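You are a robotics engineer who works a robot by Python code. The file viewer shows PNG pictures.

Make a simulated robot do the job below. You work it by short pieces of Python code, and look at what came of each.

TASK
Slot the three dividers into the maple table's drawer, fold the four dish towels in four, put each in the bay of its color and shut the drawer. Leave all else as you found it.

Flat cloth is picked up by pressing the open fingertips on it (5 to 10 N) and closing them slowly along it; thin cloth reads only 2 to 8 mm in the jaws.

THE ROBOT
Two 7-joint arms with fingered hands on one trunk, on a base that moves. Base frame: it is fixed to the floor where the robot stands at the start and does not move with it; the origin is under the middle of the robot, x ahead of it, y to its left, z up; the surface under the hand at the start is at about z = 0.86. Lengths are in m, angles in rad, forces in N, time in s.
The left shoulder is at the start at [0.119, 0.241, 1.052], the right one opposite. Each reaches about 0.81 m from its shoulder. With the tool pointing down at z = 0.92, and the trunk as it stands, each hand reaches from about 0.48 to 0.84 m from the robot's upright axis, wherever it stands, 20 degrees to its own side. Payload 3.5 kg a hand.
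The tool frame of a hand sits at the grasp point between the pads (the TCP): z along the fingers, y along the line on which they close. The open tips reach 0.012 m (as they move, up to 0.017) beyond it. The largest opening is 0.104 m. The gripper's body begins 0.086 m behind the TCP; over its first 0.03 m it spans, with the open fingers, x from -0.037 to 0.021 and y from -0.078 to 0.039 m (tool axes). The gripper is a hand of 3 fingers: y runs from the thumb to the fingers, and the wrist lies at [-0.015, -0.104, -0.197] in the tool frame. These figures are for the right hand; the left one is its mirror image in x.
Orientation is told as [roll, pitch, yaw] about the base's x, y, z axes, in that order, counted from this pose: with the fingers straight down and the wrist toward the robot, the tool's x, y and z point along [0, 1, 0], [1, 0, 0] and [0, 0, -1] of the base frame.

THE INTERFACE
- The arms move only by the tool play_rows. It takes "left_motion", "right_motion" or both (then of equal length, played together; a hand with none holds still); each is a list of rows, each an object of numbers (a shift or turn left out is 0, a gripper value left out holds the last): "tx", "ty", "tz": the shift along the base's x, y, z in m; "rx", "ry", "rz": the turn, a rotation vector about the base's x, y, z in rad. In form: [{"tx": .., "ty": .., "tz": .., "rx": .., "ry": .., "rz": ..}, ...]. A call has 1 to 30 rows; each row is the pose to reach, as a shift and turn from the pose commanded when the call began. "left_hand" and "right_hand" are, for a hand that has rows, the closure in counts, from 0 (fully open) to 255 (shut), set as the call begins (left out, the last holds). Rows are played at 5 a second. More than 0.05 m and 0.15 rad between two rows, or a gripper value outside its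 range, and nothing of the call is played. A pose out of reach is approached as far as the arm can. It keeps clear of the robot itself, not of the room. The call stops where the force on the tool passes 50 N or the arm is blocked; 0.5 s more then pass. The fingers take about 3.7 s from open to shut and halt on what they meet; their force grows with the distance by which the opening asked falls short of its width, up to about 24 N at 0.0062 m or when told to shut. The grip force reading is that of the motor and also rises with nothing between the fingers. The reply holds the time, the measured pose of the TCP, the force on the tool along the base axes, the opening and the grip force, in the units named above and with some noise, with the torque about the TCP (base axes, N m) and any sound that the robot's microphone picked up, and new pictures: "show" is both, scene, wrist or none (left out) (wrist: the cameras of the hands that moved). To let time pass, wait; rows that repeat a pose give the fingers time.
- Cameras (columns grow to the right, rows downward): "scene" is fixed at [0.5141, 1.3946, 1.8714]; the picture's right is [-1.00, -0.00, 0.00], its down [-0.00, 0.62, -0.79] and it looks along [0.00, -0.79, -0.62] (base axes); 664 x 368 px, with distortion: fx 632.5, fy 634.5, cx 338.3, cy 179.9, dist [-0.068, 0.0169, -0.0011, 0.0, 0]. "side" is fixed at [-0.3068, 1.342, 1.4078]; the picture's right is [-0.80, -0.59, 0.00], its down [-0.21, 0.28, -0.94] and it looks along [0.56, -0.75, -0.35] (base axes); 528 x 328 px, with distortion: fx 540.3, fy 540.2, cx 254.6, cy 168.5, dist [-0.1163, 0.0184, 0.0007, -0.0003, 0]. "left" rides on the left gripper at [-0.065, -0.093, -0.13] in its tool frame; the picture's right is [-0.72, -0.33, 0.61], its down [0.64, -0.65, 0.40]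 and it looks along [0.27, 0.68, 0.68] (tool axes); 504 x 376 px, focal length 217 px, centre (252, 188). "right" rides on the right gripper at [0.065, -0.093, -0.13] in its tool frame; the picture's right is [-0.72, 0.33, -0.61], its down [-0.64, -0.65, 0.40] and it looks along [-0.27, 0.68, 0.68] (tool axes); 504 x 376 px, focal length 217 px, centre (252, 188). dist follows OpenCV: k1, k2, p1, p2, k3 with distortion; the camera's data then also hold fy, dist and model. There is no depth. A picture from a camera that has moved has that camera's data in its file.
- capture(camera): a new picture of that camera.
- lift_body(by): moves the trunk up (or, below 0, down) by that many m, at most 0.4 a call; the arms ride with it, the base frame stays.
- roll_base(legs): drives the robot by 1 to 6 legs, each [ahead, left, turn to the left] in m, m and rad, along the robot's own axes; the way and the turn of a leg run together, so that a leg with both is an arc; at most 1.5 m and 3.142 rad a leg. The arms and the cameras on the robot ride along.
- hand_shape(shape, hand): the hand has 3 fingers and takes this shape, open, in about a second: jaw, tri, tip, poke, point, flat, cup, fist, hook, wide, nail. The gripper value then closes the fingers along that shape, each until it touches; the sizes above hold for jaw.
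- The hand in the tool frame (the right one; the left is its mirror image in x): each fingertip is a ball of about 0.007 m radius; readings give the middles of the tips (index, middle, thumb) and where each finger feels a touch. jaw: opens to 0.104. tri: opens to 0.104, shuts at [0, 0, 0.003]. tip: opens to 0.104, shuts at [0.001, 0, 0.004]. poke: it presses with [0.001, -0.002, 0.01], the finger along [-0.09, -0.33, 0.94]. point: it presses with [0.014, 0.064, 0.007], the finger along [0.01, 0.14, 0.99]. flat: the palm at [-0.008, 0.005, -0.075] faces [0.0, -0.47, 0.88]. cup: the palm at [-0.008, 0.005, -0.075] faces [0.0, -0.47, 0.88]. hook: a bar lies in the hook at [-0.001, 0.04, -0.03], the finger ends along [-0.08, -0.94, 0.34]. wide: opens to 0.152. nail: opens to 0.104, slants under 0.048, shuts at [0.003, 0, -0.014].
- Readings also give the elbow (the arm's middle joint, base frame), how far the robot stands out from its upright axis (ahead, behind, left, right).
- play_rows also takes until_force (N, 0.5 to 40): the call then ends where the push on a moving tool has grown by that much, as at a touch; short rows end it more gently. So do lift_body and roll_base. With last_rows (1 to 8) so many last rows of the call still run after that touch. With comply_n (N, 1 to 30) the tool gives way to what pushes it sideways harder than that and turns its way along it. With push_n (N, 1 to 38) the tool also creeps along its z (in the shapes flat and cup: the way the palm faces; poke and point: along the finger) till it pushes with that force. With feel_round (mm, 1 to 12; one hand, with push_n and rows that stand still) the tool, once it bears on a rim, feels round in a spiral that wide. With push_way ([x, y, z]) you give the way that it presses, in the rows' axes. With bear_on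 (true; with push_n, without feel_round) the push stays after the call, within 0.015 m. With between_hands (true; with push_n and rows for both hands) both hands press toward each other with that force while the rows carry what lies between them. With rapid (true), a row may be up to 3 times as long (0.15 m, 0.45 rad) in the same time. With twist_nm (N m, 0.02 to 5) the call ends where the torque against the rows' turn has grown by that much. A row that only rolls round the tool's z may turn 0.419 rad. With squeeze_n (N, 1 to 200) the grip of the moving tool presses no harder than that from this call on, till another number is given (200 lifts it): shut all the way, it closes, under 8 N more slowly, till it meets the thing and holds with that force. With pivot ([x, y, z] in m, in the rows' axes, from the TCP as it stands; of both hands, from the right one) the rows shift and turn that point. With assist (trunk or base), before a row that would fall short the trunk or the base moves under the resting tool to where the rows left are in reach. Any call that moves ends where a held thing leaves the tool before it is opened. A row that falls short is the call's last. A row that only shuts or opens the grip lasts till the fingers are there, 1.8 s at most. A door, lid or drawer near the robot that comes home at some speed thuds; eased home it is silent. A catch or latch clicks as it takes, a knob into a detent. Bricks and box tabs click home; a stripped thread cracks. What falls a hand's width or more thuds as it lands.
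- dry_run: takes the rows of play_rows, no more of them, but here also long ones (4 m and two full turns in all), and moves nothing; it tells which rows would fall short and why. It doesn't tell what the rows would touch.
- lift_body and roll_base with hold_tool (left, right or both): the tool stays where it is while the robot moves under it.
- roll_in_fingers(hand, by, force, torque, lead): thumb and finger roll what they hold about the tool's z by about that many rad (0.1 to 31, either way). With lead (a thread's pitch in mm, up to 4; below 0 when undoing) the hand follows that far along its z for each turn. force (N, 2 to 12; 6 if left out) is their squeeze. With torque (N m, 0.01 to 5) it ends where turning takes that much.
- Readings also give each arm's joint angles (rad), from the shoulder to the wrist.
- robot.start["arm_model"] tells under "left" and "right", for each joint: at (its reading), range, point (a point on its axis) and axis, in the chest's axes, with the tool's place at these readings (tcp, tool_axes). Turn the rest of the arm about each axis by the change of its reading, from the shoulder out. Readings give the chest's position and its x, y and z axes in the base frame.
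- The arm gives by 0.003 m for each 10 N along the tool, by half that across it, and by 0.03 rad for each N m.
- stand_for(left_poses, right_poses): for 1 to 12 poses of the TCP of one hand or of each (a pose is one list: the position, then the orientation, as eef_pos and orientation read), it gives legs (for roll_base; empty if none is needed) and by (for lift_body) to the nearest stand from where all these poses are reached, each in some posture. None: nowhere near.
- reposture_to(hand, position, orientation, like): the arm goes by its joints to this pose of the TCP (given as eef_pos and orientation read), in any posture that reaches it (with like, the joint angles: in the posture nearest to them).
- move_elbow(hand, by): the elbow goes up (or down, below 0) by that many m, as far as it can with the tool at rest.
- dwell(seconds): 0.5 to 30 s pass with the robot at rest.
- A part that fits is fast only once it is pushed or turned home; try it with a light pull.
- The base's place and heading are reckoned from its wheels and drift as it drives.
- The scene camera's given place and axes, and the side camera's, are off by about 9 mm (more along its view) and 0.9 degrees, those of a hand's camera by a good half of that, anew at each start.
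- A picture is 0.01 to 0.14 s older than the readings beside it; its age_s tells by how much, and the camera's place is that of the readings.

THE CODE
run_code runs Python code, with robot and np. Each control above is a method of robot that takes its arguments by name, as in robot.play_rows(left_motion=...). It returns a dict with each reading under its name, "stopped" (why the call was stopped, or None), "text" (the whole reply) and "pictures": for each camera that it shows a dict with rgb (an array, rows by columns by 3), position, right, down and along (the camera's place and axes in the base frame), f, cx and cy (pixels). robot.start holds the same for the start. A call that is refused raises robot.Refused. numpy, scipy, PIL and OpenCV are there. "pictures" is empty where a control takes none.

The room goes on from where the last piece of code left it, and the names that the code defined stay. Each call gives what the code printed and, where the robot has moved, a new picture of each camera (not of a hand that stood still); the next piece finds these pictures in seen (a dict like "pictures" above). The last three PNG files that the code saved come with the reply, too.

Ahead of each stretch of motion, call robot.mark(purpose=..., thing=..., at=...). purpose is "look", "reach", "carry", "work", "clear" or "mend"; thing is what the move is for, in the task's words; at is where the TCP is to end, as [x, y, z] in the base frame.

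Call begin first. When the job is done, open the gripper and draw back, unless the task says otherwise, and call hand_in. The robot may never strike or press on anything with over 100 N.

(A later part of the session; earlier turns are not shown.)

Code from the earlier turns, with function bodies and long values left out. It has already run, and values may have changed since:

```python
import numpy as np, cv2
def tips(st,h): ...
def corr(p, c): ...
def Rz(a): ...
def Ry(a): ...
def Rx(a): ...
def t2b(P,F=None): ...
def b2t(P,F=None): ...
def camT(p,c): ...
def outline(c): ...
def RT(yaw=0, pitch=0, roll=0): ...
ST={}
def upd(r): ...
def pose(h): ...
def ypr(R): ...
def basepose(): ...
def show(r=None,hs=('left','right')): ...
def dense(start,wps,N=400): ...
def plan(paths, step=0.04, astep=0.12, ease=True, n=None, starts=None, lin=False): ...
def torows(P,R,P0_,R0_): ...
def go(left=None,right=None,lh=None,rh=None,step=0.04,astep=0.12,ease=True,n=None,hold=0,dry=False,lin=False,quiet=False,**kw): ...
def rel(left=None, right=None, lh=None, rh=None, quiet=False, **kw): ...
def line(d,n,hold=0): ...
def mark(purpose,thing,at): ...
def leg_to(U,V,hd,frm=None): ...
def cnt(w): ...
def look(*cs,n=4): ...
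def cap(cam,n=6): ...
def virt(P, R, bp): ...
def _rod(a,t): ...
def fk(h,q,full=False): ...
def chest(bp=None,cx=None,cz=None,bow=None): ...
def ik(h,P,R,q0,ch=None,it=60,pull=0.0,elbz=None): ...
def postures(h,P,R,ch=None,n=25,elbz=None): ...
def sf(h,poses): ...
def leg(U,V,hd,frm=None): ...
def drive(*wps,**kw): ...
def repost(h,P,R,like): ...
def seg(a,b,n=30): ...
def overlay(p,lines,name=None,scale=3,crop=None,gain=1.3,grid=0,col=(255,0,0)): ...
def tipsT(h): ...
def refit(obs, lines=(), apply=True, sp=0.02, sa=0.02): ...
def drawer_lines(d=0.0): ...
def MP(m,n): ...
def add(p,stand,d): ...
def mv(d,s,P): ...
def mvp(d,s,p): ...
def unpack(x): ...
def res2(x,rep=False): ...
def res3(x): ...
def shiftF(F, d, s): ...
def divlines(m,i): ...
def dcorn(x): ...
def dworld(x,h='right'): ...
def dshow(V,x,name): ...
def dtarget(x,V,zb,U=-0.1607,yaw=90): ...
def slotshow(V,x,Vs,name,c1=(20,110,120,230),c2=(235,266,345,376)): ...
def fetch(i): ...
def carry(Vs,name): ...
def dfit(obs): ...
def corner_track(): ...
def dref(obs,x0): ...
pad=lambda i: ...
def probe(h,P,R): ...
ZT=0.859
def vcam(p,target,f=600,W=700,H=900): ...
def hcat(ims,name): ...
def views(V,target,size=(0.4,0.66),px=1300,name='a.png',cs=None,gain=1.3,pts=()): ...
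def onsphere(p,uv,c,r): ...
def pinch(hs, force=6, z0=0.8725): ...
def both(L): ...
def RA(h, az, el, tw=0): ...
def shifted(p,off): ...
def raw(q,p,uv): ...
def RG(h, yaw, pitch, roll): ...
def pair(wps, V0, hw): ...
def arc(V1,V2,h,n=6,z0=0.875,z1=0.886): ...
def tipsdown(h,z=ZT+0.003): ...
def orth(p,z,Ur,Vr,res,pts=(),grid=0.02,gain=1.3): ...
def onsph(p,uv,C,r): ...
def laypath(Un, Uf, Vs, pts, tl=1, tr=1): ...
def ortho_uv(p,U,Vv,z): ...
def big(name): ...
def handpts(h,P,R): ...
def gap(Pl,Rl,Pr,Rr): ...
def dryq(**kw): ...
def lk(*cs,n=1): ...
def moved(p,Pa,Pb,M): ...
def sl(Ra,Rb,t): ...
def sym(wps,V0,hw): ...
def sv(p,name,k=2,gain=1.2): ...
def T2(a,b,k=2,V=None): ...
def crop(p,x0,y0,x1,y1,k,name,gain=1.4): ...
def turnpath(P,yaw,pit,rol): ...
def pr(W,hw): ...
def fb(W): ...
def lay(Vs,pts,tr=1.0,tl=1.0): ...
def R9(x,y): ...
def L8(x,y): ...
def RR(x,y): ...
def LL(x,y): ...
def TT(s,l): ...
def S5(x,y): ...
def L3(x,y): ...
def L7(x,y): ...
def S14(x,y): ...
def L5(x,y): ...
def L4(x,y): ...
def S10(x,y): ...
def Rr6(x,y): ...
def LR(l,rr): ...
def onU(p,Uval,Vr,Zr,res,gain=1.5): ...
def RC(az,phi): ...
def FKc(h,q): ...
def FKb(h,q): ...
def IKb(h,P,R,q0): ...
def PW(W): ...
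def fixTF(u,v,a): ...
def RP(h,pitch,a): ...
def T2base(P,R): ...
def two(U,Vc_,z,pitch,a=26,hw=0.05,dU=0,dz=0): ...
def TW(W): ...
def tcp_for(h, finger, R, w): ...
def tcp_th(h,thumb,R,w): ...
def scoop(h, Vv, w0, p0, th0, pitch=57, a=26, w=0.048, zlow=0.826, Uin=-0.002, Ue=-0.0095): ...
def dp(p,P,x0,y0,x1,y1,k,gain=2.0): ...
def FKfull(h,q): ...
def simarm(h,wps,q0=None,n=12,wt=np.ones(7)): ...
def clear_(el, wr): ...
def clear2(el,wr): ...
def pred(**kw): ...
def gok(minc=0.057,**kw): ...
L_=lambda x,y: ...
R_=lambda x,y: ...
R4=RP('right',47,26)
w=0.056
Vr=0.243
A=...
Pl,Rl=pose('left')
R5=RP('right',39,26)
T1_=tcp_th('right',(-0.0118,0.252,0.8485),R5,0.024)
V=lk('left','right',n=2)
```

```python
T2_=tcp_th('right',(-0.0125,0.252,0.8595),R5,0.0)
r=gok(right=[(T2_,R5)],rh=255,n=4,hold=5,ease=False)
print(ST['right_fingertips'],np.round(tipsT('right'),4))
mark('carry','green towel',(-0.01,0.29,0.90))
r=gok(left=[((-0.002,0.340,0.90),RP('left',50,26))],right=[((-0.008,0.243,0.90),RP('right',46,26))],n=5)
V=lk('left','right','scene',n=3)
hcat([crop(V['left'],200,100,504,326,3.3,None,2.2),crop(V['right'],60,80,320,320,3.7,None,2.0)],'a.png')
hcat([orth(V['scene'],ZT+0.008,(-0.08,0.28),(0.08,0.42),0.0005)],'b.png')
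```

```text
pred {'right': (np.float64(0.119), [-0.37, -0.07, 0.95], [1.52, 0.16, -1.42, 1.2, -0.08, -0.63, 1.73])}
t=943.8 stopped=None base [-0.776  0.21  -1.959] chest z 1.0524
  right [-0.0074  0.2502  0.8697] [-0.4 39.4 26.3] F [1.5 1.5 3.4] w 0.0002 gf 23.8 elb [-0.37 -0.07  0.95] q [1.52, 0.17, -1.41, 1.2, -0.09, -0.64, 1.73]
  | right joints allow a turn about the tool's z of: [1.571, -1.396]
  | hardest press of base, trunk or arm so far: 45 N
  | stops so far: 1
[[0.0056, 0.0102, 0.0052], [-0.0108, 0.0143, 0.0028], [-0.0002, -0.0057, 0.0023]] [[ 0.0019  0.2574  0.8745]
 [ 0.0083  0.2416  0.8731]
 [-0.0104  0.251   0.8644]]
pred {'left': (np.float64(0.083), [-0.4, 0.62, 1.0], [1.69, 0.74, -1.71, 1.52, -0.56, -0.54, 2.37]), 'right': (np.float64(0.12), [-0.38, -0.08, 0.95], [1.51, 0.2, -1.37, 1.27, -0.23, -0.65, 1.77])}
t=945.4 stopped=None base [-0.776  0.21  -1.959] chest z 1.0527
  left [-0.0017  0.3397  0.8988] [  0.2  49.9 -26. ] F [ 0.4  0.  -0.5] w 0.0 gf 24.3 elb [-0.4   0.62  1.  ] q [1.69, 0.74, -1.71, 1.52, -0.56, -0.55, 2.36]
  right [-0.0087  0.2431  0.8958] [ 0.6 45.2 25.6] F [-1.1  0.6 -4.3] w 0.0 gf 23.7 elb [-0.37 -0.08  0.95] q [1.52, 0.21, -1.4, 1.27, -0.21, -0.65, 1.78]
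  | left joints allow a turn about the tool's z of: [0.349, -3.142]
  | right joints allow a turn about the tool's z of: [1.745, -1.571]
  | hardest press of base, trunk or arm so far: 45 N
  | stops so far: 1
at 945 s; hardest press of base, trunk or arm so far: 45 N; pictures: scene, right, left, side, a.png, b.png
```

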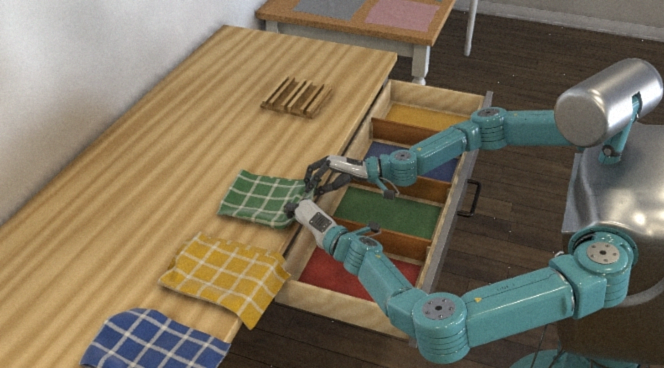

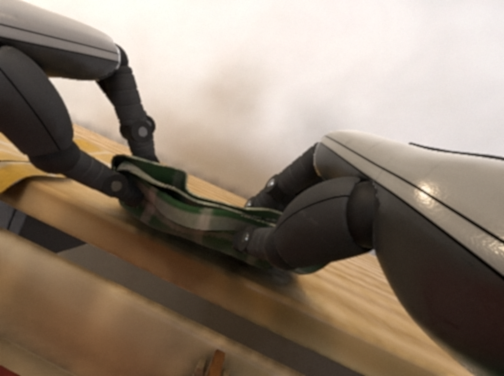

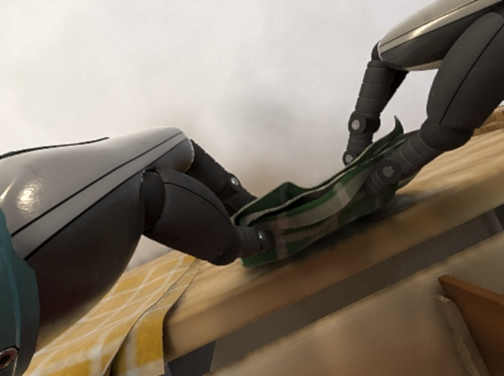

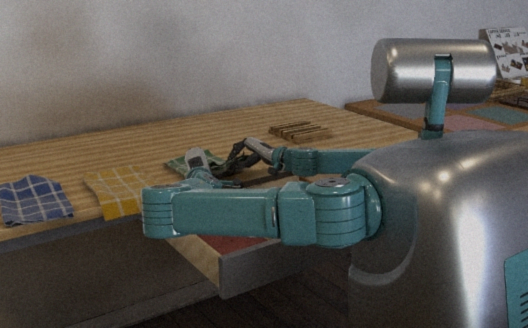

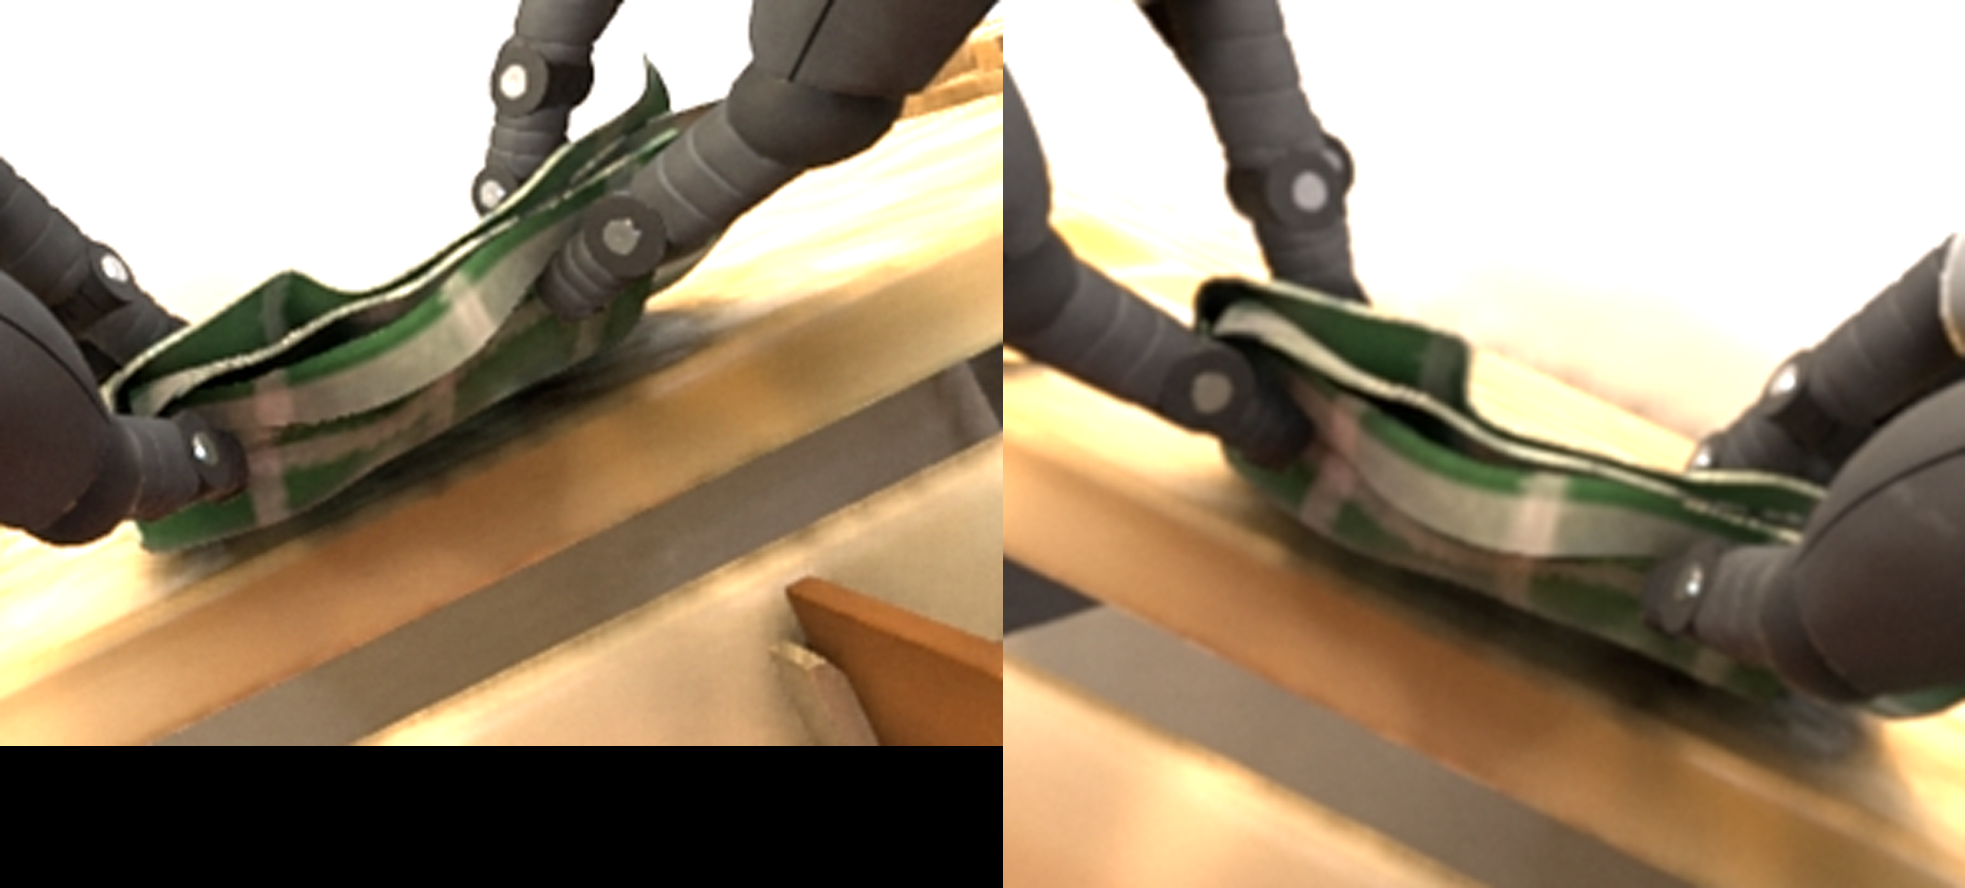

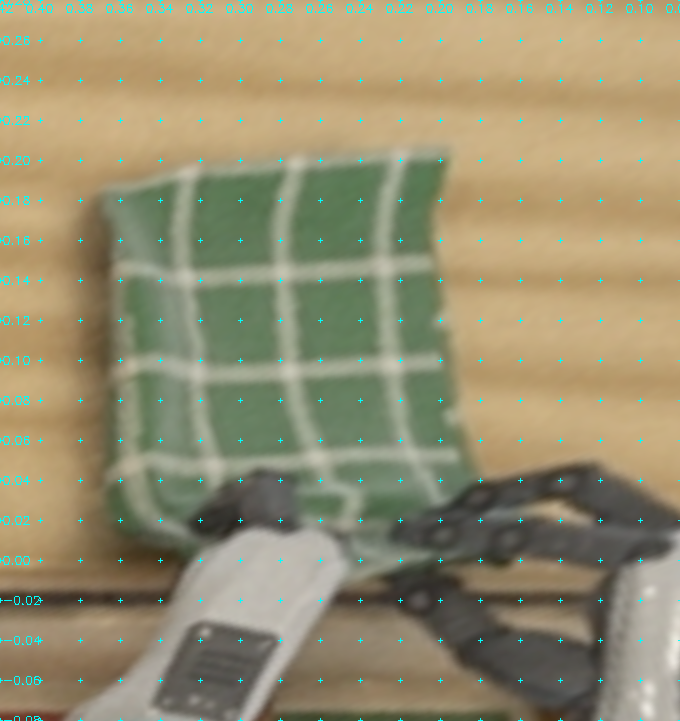

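```python
print([(np.round(p,3).tolist(),r_) for p,r_ in handpts('right',np.zeros(3),np.eye(3))])
def boxd(p,lo,hi): return np.linalg.norm(np.maximum(np.maximum(np.array(lo)-p,p-np.array(hi)),0))
BOX=[((-0.3416,-0.476,0.70),(-0.323,0.476,0.8255)),((-0.323,-0.465,0.70),(-0.311,0.465,0.808)),((-0.01,-0.465,0.70),(0.002,0.465,0.808)),((0,-0.557,0.83),(0.65,1.13,0.859))]+[((-0.311,v-0.004,0.7),(-0.01,v+0.004,0.808)) for v in (0.228,0,-0.228)]+[((-0.311,s*0.459-0.006,0.7),(-0.01,s*0.459+0.006,0.808)) for s in (1,-1)]
def hclear(h,P,R,w=0.03):
    sx=1 if h=='right' else -1
    S_=[((0,-0.008-w/2,0.003),0.009),((0,-0.018-w/2,-0.013),0.011),((0,-0.036-w/3,-0.04),0.015),((0,-0.048-w/6,-0.065),0.021),((-0.005*sx,-0.055,-0.095),0.025),((-0.008*sx,-0.075,-0.135),0.035),((0.065*sx,-0.093,-0.13),0.022),((-0.013*sx,0.02+w/2,-0.02),0.011),((-0.017*sx,0.033+w/3,-0.06),0.013),((-0.012*sx,0,-0.1),0.025)]
    return min((round(boxd(np.array(P)+R@np.array(s),*b)-r_,3),i,j) for i,(s,r_) in enumerate(S_) for j,b in enumerate(BOX))
for U,z,p in [(-0.22,0.78,22),(-0.22,0.78,15),(-0.225,0.785,12),(-0.23,0.79,15)]:
    print(U,z,p,hclear('left',(U,0.175,z),RP('left',p,26)),hclear('right',(U,0.075,z),RP('right',p,26)))
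Wc=[(-0.0,0.285,0.99,40,26,0.05),(0.02,0.24,1.08,32,26,0.05),(0.03,0.125,1.09,30,26,0.05)]
Wl=[(-0.01,0.125,1.04,34,26,0.05),(-0.06,0.125,0.95,40,26,0.05),(-0.11,0.125,0.90,40,26,0.05),(-0.17,0.125,0.86,32,26,0.05),(-0.21,0.125,0.81,20,26,0.05),(-0.222,0.125,0.782,15,26,0.05)]
print(pred(**TW(Wc)),dryq(**TW(Wc)));print(pred(**TW(Wc+Wl)),dryq(**TW(Wc+Wl),step=0.05))
```

```text
[([0.0, 0.0, 0.0], 0.012), ([0.0, 0.03, -0.04], 0.02), ([0.0, -0.04, -0.05], 0.02), ([-0.008, -0.02, -0.1], 0.045), ([-0.012, -0.06, -0.15], 0.05), ([-0.015, -0.104, -0.197], 0.055), ([0.065, -0.093, -0.13], 0.025)]
-0.22 0.78 22 (np.float64(-0.001), 4, 0) (np.float64(-0.001), 4, 0)
-0.22 0.78 15 (np.float64(0.004), 3, 4) (np.float64(0.008), 3, 1)
-0.225 0.785 12 (np.float64(0.01), 3, 4) (np.float64(0.011), 3, 1)
-0.23 0.79 15 (np.float64(0.007), 3, 0) (np.float64(0.007), 3, 0)
{'left': (np.float64(0.137), [-0.42, 0.33, 1.21], [2.59, -0.37, -3.25, 0.93, 1.32, 0.24, 2.52]), 'right': (np.float64(0.135), [-0.38, -0.15, 1.11], [2.06, 0.45, -1.43, 1.04, 1.29, -0.64, 0.75])} every row is in reach
{'left': (np.float64(0.098), [-0.35, 0.5, 1.08], [2.03, 0.3, -2.22, 2.06, 0.25, -1.1, 2.54]), 'right': (np.float64(0.098), [-0.5, -0.27, 0.95], [1.31, 0.96, -1.41, 2.19, 0.29, -0.87, 1.63])} every row is in reach
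at 945 s; hardest press of base, trunk or arm so far: 45 N; pictures: scene, side
```

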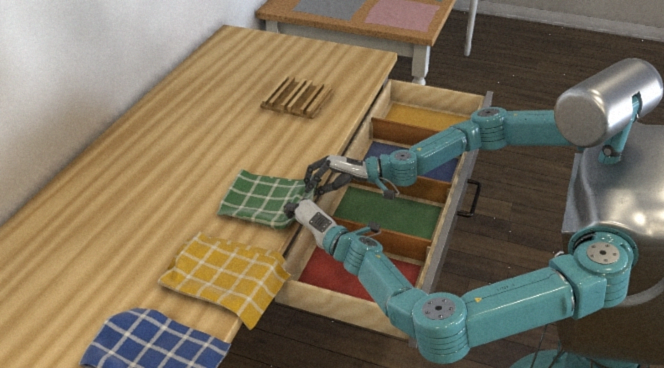

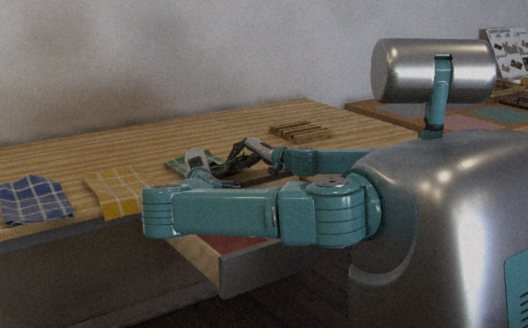

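```python
def trace(d):
    for h in ('left','right'):
        o=simarm(h,d[h],n=8)
        print(h,'min|q6|',round(min(abs(q[5]) for q,e,w_ in o),2),'clr',round(min(clear2(e,w_) for q,e,w_ in o),3))
        for q,e,w_ in o[7::8]: print('   ',q.round(2),e.round(2))
for Wc in ([(-0.005,0.285,0.98,36,24,0.05),(0.0,0.24,1.07,22,24,0.05),(0.0,0.125,1.085,18,24,0.05)],[(-0.005,0.285,0.98,50,24,0.05),(0.01,0.24,1.07,55,24,0.05),(0.02,0.125,1.085,55,24,0.05)]):
    trace(TW(Wc));print(dryq(**TW(Wc)))
```

```text
left min|q6| 0.09 clr 0.138
    [ 2.22  0.68 -2.07  1.56  0.31 -0.46  2.01] [-0.4   0.61  1.12]
    [ 2.71 -0.32 -3.47  1.23  1.59  0.52  2.25] [-0.44  0.35  1.25]
    [ 2.57 -0.54 -3.66  0.89  1.28  0.61  2.95] [-0.43  0.3   1.2 ]
right min|q6| 0.67 clr 0.136
    [ 1.81  0.22 -1.46  1.28  0.38 -0.76  1.52] [-0.36 -0.08  1.04]
    [ 2.06  0.2  -1.41  1.02  1.12 -0.86  1.01] [-0.37 -0.08  1.11]
    [ 2.07  0.42 -1.33  1.02  1.34 -0.94  0.71] [-0.38 -0.14  1.11]
every row is in reach
left min|q6| 0.55 clr 0.132
    [ 1.94  0.76 -1.81  1.63 -0.21 -0.59  2.16] [-0.4   0.62  1.06]
    [ 2.1   0.61 -1.81  1.54 -0.06 -0.61  2.07] [-0.38  0.59  1.1 ]
    [ 2.11  0.27 -1.81  1.3   0.06 -0.7   2.04] [-0.35  0.49  1.12]
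right min|q6| 0.45 clr 0.13
    [ 1.66  0.24 -1.39  1.36 -0.11 -0.74  1.69] [-0.37 -0.09  0.99]
    [ 1.81  0.34 -1.36  1.37  0.02 -0.66  1.62] [-0.37 -0.12  1.04]
    [ 1.86  0.6  -1.39  1.41  0.16 -0.45  1.56] [-0.4  -0.19  1.05]
every row is in reach
at 945 s; hardest press of base, trunk or arm so far: 45 N; pictures: scene, side
```

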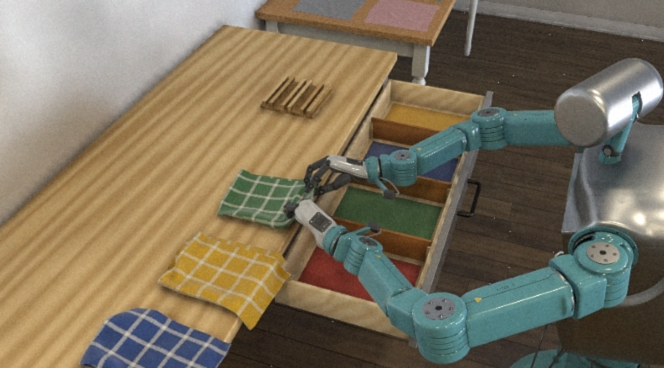

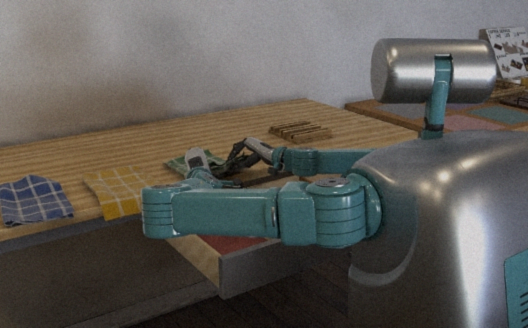

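```python
mark('carry','green towel',(0.015,0.125,1.085))
Wc=[(-0.005,0.289,0.97,50,25,0.0505),(0.005,0.255,1.065,52,25,0.0505),(0.012,0.19,1.088,52,25,0.0505),(0.015,0.125,1.088,52,25,0.0505)]
r=gok(**TW(Wc),step=0.025,hold=2)
V=lk('left','right','scene','side',n=3)
hcat([crop(V['scene'],240,60,400,230,5.5,None,1.5),crop(V['side'],170,70,330,230,5.5,None,1.8)],'a.png')
```

```text
pred {'left': (np.float64(0.13), [-0.36, 0.49, 1.13], [2.17, 0.28, -1.85, 1.32, 0.16, -0.67, 2.04]), 'right': (np.float64(0.129), [-0.4, -0.19, 1.06], [1.9, 0.61, -1.43, 1.41, 0.31, -0.45, 1.49])}
t=949.5 stopped=None base [-0.776  0.21  -1.959] chest z 1.0526
  left [0.0155 0.1764 1.0895] [  0.   52.1 -25.4] F [ 0.  -1.  -0.7] w 0.0 gf 23.9 elb [-0.36  0.49  1.13] q [2.17, 0.28, -1.86, 1.31, 0.16, -0.67, 2.04]
  right [0.0146 0.0749 1.088 ] [ 0.1 52.  24.7] F [-1.8  1.7 -4.5] w 0.0 gf 24.1 elb [-0.4  -0.19  1.06] q [1.9, 0.61, -1.42, 1.42, 0.32, -0.46, 1.47]
  | left joints allow a turn about the tool's z of: [1.396, -1.571]
  | right joints allow a turn about the tool's z of: [2.094, -1.396]
  | hardest press of base, trunk or arm so far: 45 N
  | stops so far: 1
at 950 s; hardest press of base, trunk or arm so far: 45 N; pictures: scene, right, left, side, a.png
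```

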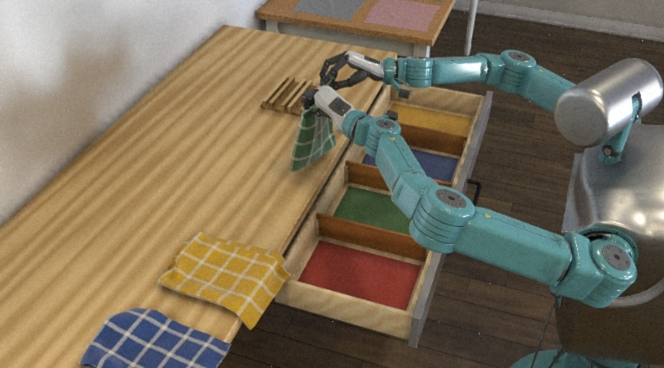

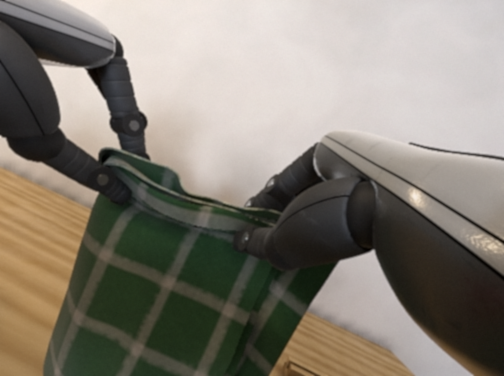

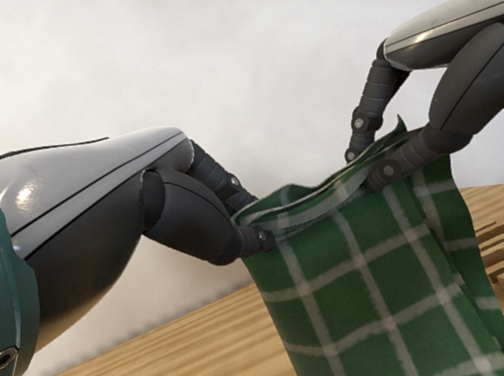

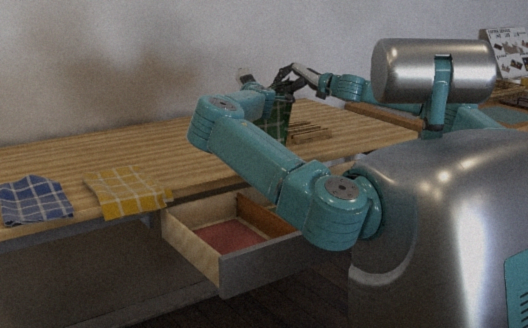

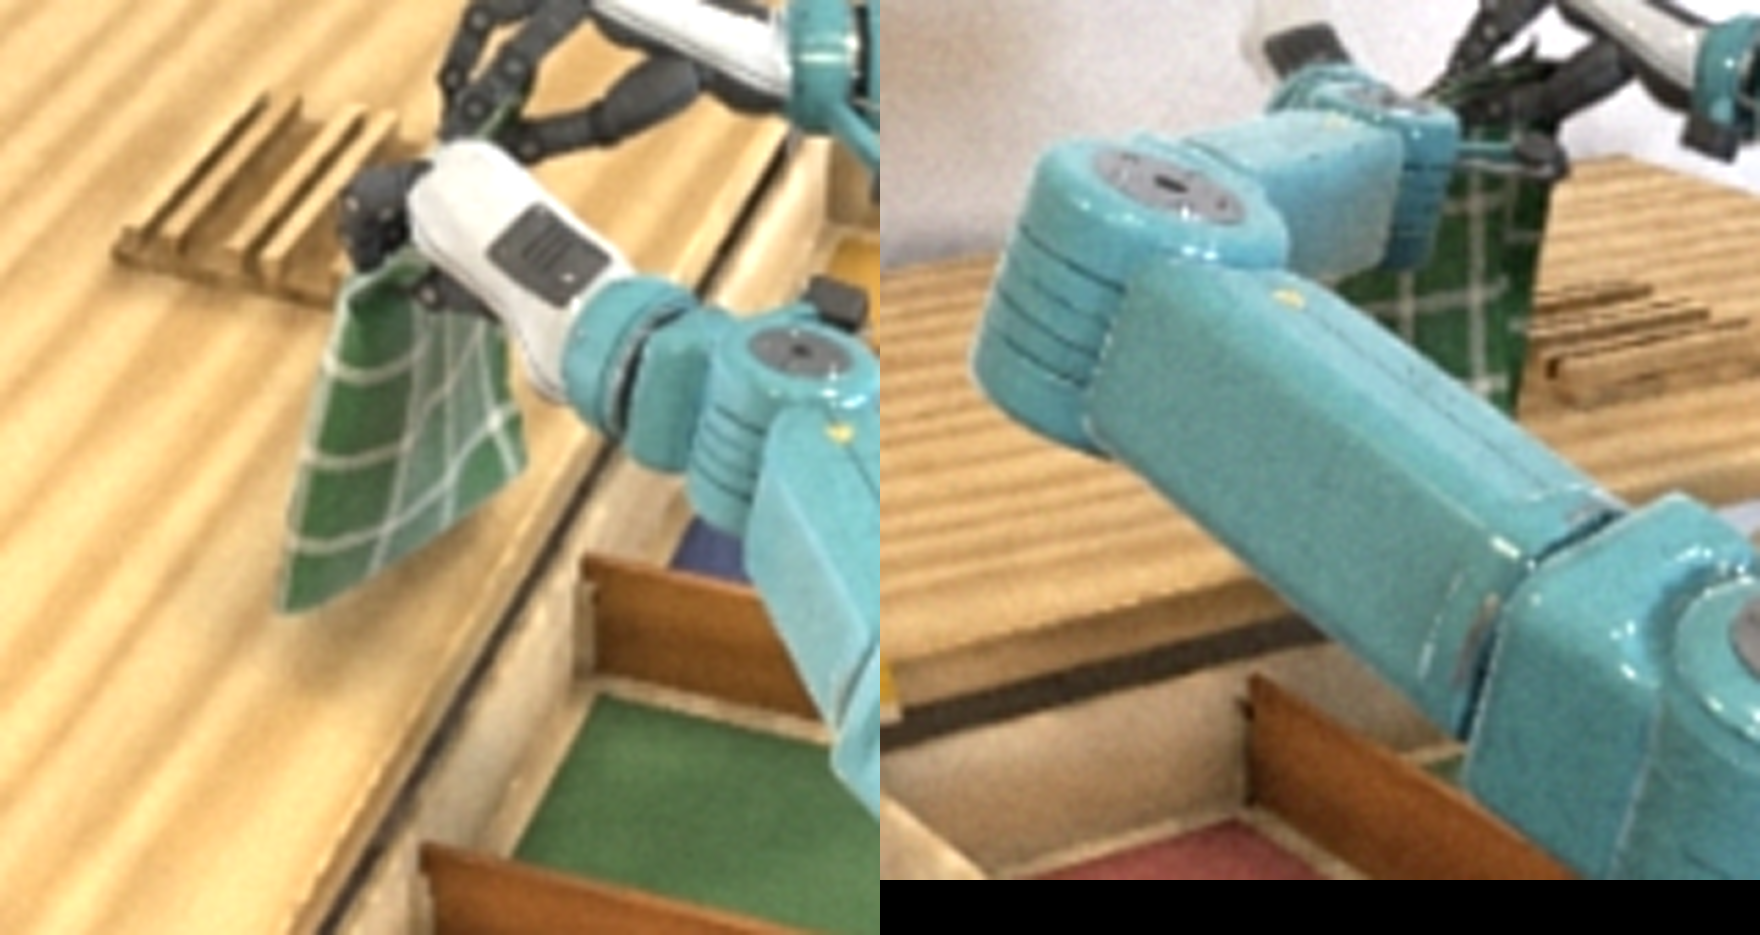

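```python
mark('carry','green towel',(-0.222,0.125,0.785))
hw_=0.0505
Wl=[(0.028,0.125,1.066,52,25,hw_),(0.0,0.125,1.035,52,25,hw_),(-0.05,0.125,0.965,50,25,hw_),(-0.10,0.125,0.91,45,25,hw_)]
Wm=[(-0.165,0.125,0.865,33,25,hw_),(-0.205,0.125,0.82,21,25,hw_),(-0.222,0.125,0.785,14,25,hw_)]
trace(TW(Wl+Wm))
r=gok(**TW(Wl),step=0.022)
V=lk('left','right','scene','side',n=2)
hcat([crop(V['scene'],270,110,430,260,6,None,1.5),crop(V['side'],170,100,330,250,6,None,1.8)],'a.png')
```

```text
left min|q6| 0.64 clr 0.104
    [ 2.11  0.26 -1.85  1.25  0.09 -0.64  2.07] [-0.35  0.49  1.11]
    [ 2.07  0.32 -1.85  1.43  0.01 -0.77  2.12] [-0.35  0.5   1.1 ]
    [ 1.96  0.38 -1.88  1.66 -0.11 -0.97  2.18] [-0.35  0.52  1.07]
    [ 1.89  0.41 -1.91  1.83 -0.12 -1.11  2.19] [-0.35  0.53  1.05]
    [ 1.87  0.43 -1.92  2.02  0.06 -1.22  2.18] [-0.36  0.54  1.04]
    [ 1.83  0.43 -1.92  2.08  0.21 -1.22  2.19] [-0.36  0.54  1.03]
    [ 1.79  0.43 -1.93  2.06  0.28 -1.17  2.2 ] [-0.36  0.54  1.02]
right min|q6| 0.41 clr 0.104
    [ 1.84  0.58 -1.39  1.35  0.25 -0.41  1.49] [-0.4  -0.18  1.05]
    [ 1.72  0.65 -1.32  1.53  0.12 -0.49  1.55] [-0.41 -0.2   1.02]
    [ 1.5   0.75 -1.26  1.77 -0.07 -0.59  1.64] [-0.44 -0.23  0.97]
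    [ 1.38  0.83 -1.27  1.95 -0.11 -0.69  1.68] [-0.46 -0.25  0.95]
    [ 1.37  0.93 -1.34  2.15  0.07 -0.84  1.66] [-0.48 -0.27  0.96]
    [ 1.37  0.96 -1.4   2.21  0.25 -0.9   1.64] [-0.49 -0.27  0.96]
    [ 1.35  0.96 -1.43  2.19  0.33 -0.89  1.63] [-0.49 -0.27  0.95]
pred {'left': (np.float64(0.133), [-0.35, 0.53, 1.05], [1.89, 0.41, -1.91, 1.83, -0.12, -1.11, 2.19]), 'right': (np.float64(0.131), [-0.46, -0.25, 0.95], [1.38, 0.83, -1.27, 1.95, -0.11, -0.69, 1.68])}
t=952.9 stopped=None base [-0.776  0.21  -1.959] chest z 1.0511
  left [-0.1007  0.1758  0.9096] [  0.   45.1 -24.9] F [ 0.6 -1.5  0.2] w 0.0 gf 24.2 elb [-0.35  0.53  1.05] q [1.9, 0.41, -1.91, 1.84, -0.12, -1.12, 2.19]
  right [-0.0998  0.074   0.9098] [-0.7 45.3 25.5] F [-1.5  1.8 -3.9] w 0.0 gf 23.9 elb [-0.46 -0.25  0.95] q [1.37, 0.83, -1.26, 1.95, -0.13, -0.7, 1.69]
  | left joints allow a turn about the tool's z of: [5.934, -2.269]
  | right joints allow a turn about the tool's z of: [2.443, -5.585]
  | hardest press of base, trunk or arm so far: 45 N
  | stops so far: 1
at 954 s; hardest press of base, trunk or arm so far: 45 N; pictures: scene, right, left, side, a.png
```

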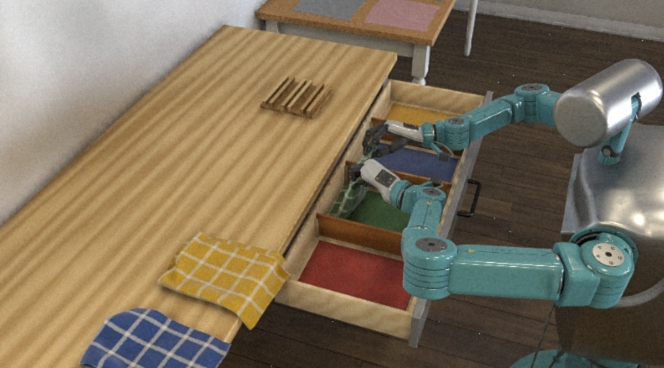

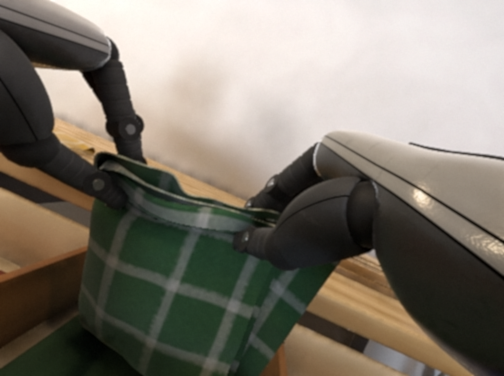

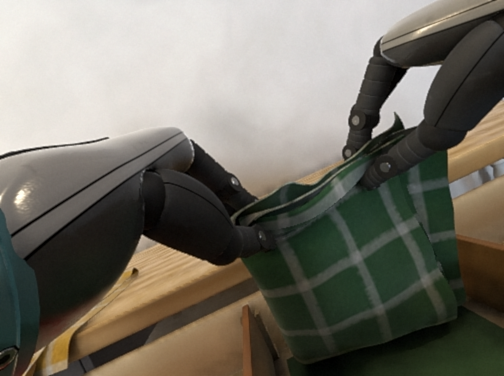

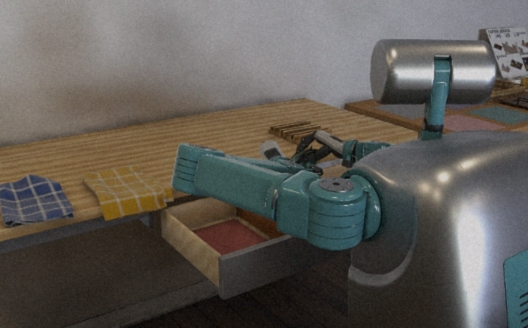

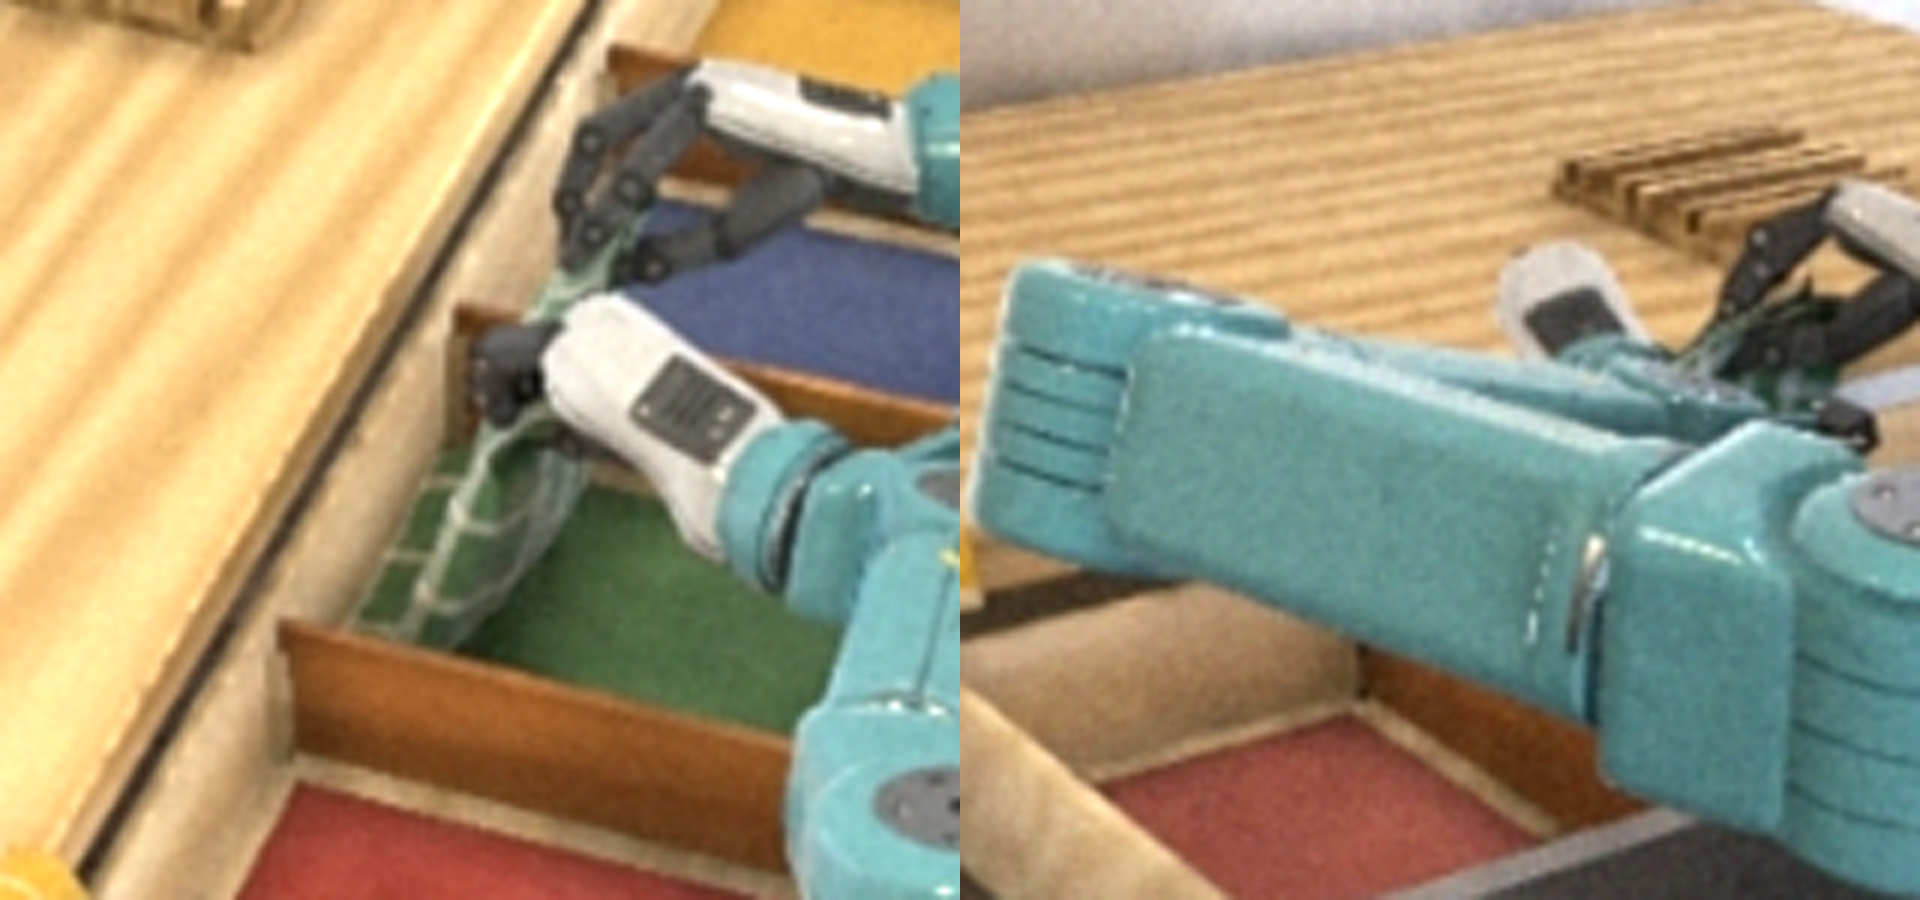

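```python
Wm=[(-0.155,0.125,0.865,34,25,hw_),(-0.198,0.125,0.82,22,25,hw_),(-0.220,0.125,0.786,15,25,hw_)]
r=gok(**TW(Wm),step=0.018)
V=lk('left','right','scene',n=2)
hcat([crop(V['scene'],300,140,460,270,6,None,1.5),crop(V['left'],150,100,504,376,2.8,None,1.8)],'a.png')
```

```text
pred {'left': (np.float64(0.103), [-0.36, 0.54, 1.02], [1.79, 0.43, -1.93, 2.06, 0.26, -1.18, 2.2]), 'right': (np.float64(0.103), [-0.49, -0.27, 0.95], [1.35, 0.96, -1.43, 2.19, 0.31, -0.89, 1.63])}
t=956.9 stopped=None base [-0.776  0.21  -1.959] chest z 1.0528
  left [-0.2192  0.1753  0.7858] [ -0.2  14.9 -24.7] F [-0.4 -0.3  0.9] w 0.0 gf 24.4 elb [-0.36  0.54  1.02] q [1.8, 0.42, -1.94, 2.05, 0.27, -1.17, 2.21]
  right [-0.2198  0.0746  0.7857] [ 0.2 14.9 25.2] F [ 0.   1.3 -2.2] w 0.0 gf 24.2 elb [-0.49 -0.27  0.95] q [1.35, 0.96, -1.44, 2.18, 0.31, -0.88, 1.63]
  | left joints allow a turn about the tool's z of: [6.283, -1.745]
  | right joints allow a turn about the tool's z of: [1.92, -5.934]
  | hardest press of base, trunk or arm so far: 45 N
  | stops so far: 1
at 957 s; hardest press of base, trunk or arm so far: 45 N; pictures: scene, right, left, side, a.png
```

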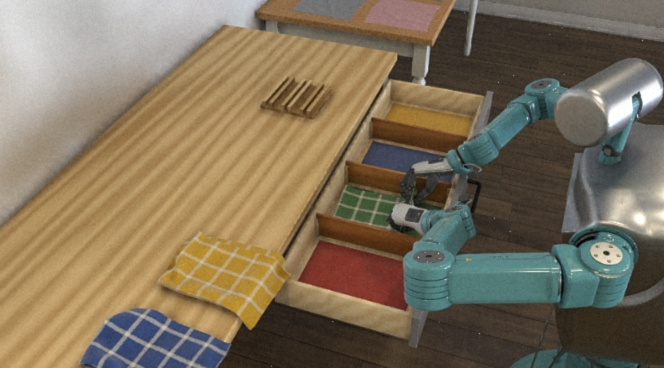

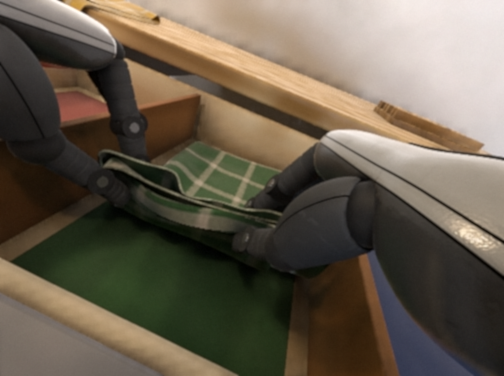

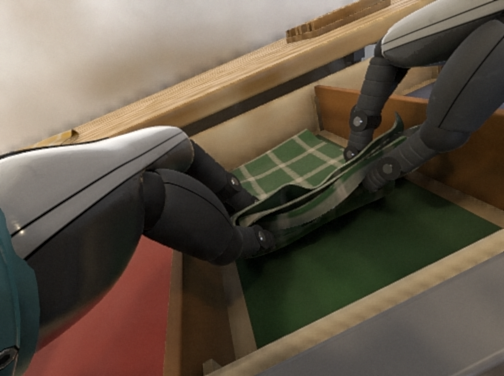

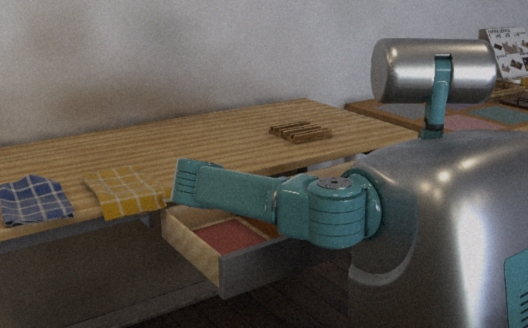

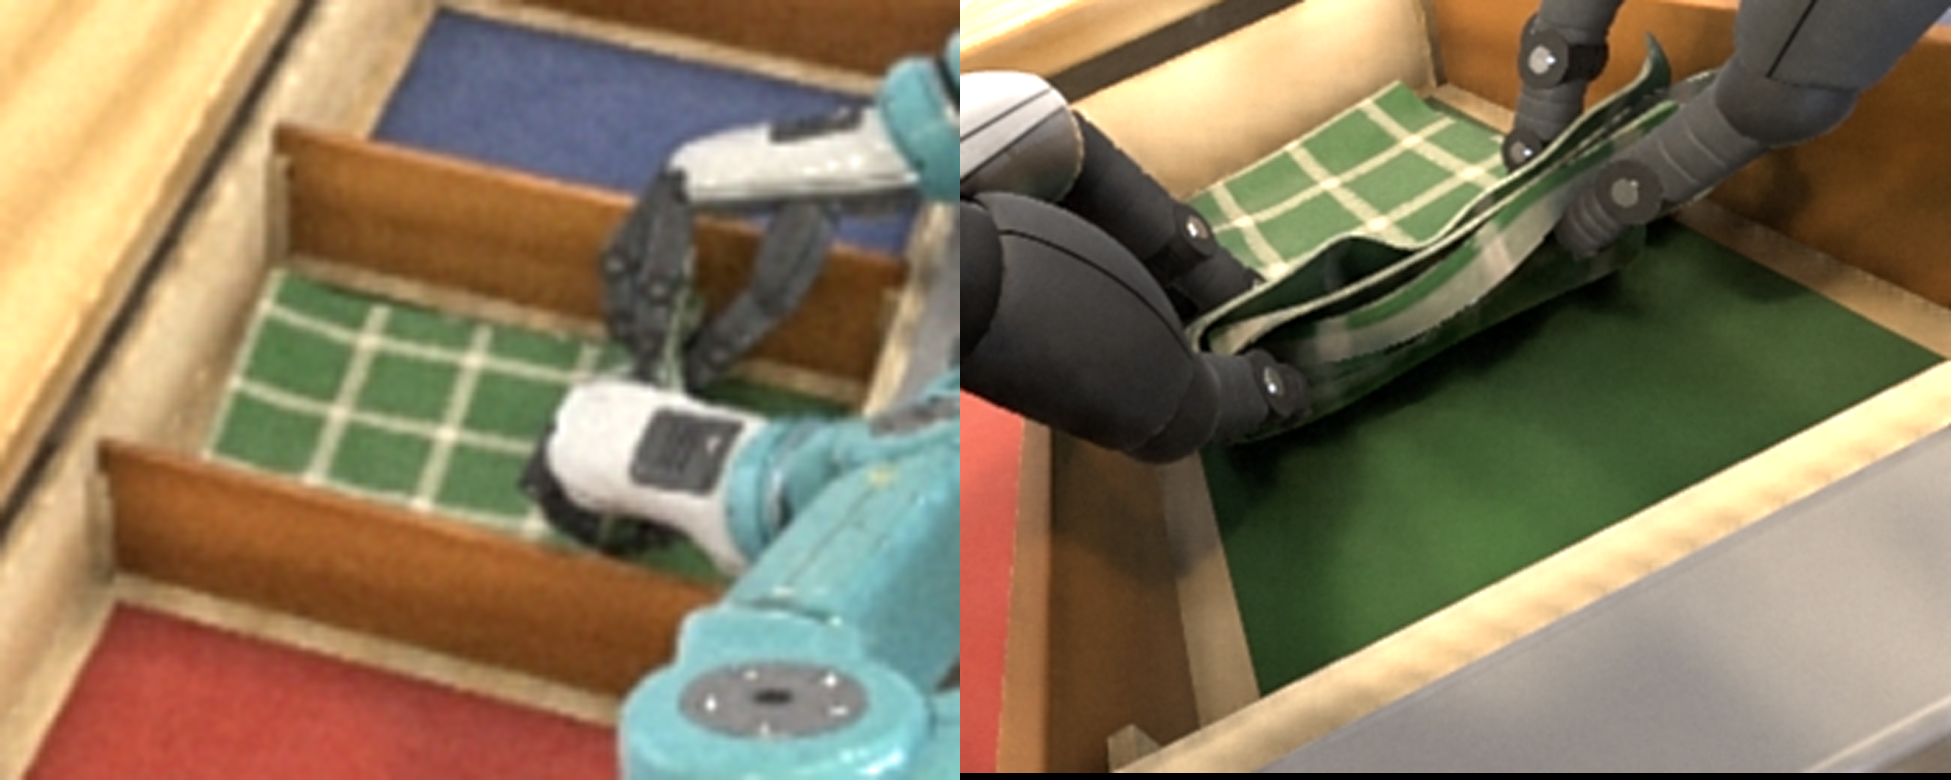

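```python
mark('clear','green towel',(-0.24,0.125,0.84))
r=gok(**TW([(-0.222,0.125,0.786,13,25,hw_)]),lh=cnt(0.03),rh=cnt(0.03),n=2,hold=3)
V=lk('left','right',n=2)
hcat([crop(V['left'],180,100,470,330,3.3,None,1.9),crop(V['right'],40,100,330,330,3.3,None,1.9)],'a.png')
```

```text
pred {'left': (np.float64(0.103), [-0.36, 0.54, 1.02], [1.81, 0.43, -1.93, 2.05, 0.31, -1.16, 2.2]), 'right': (np.float64(0.103), [-0.49, -0.27, 0.96], [1.37, 0.95, -1.44, 2.18, 0.37, -0.9, 1.62])}
t=958.0 stopped=None base [-0.776  0.21  -1.959] chest z 1.0528
  left [-0.2222  0.1759  0.7863] [ -0.   12.9 -25.2] F [0.5 0.7 0.4] w 0.0309 gf 0.1 elb [-0.36  0.54  1.02] q [1.8, 0.43, -1.93, 2.05, 0.31, -1.15, 2.2]
  right [-0.2218  0.0743  0.7866] [ 0.3 13.  24.5] F [ 0.9 -0.  -2. ] w 0.0315 gf 0.1 elb [-0.49 -0.27  0.96] q [1.37, 0.95, -1.44, 2.18, 0.38, -0.9, 1.61]
  | left joints allow a turn about the tool's z of: [6.283, -1.745]
  | right joints allow a turn about the tool's z of: [1.92, -5.934]
  | hardest press of base, trunk or arm so far: 45 N
  | stops so far: 1
at 958 s; hardest press of base, trunk or arm so far: 45 N; pictures: scene, right, left, side, a.png
```

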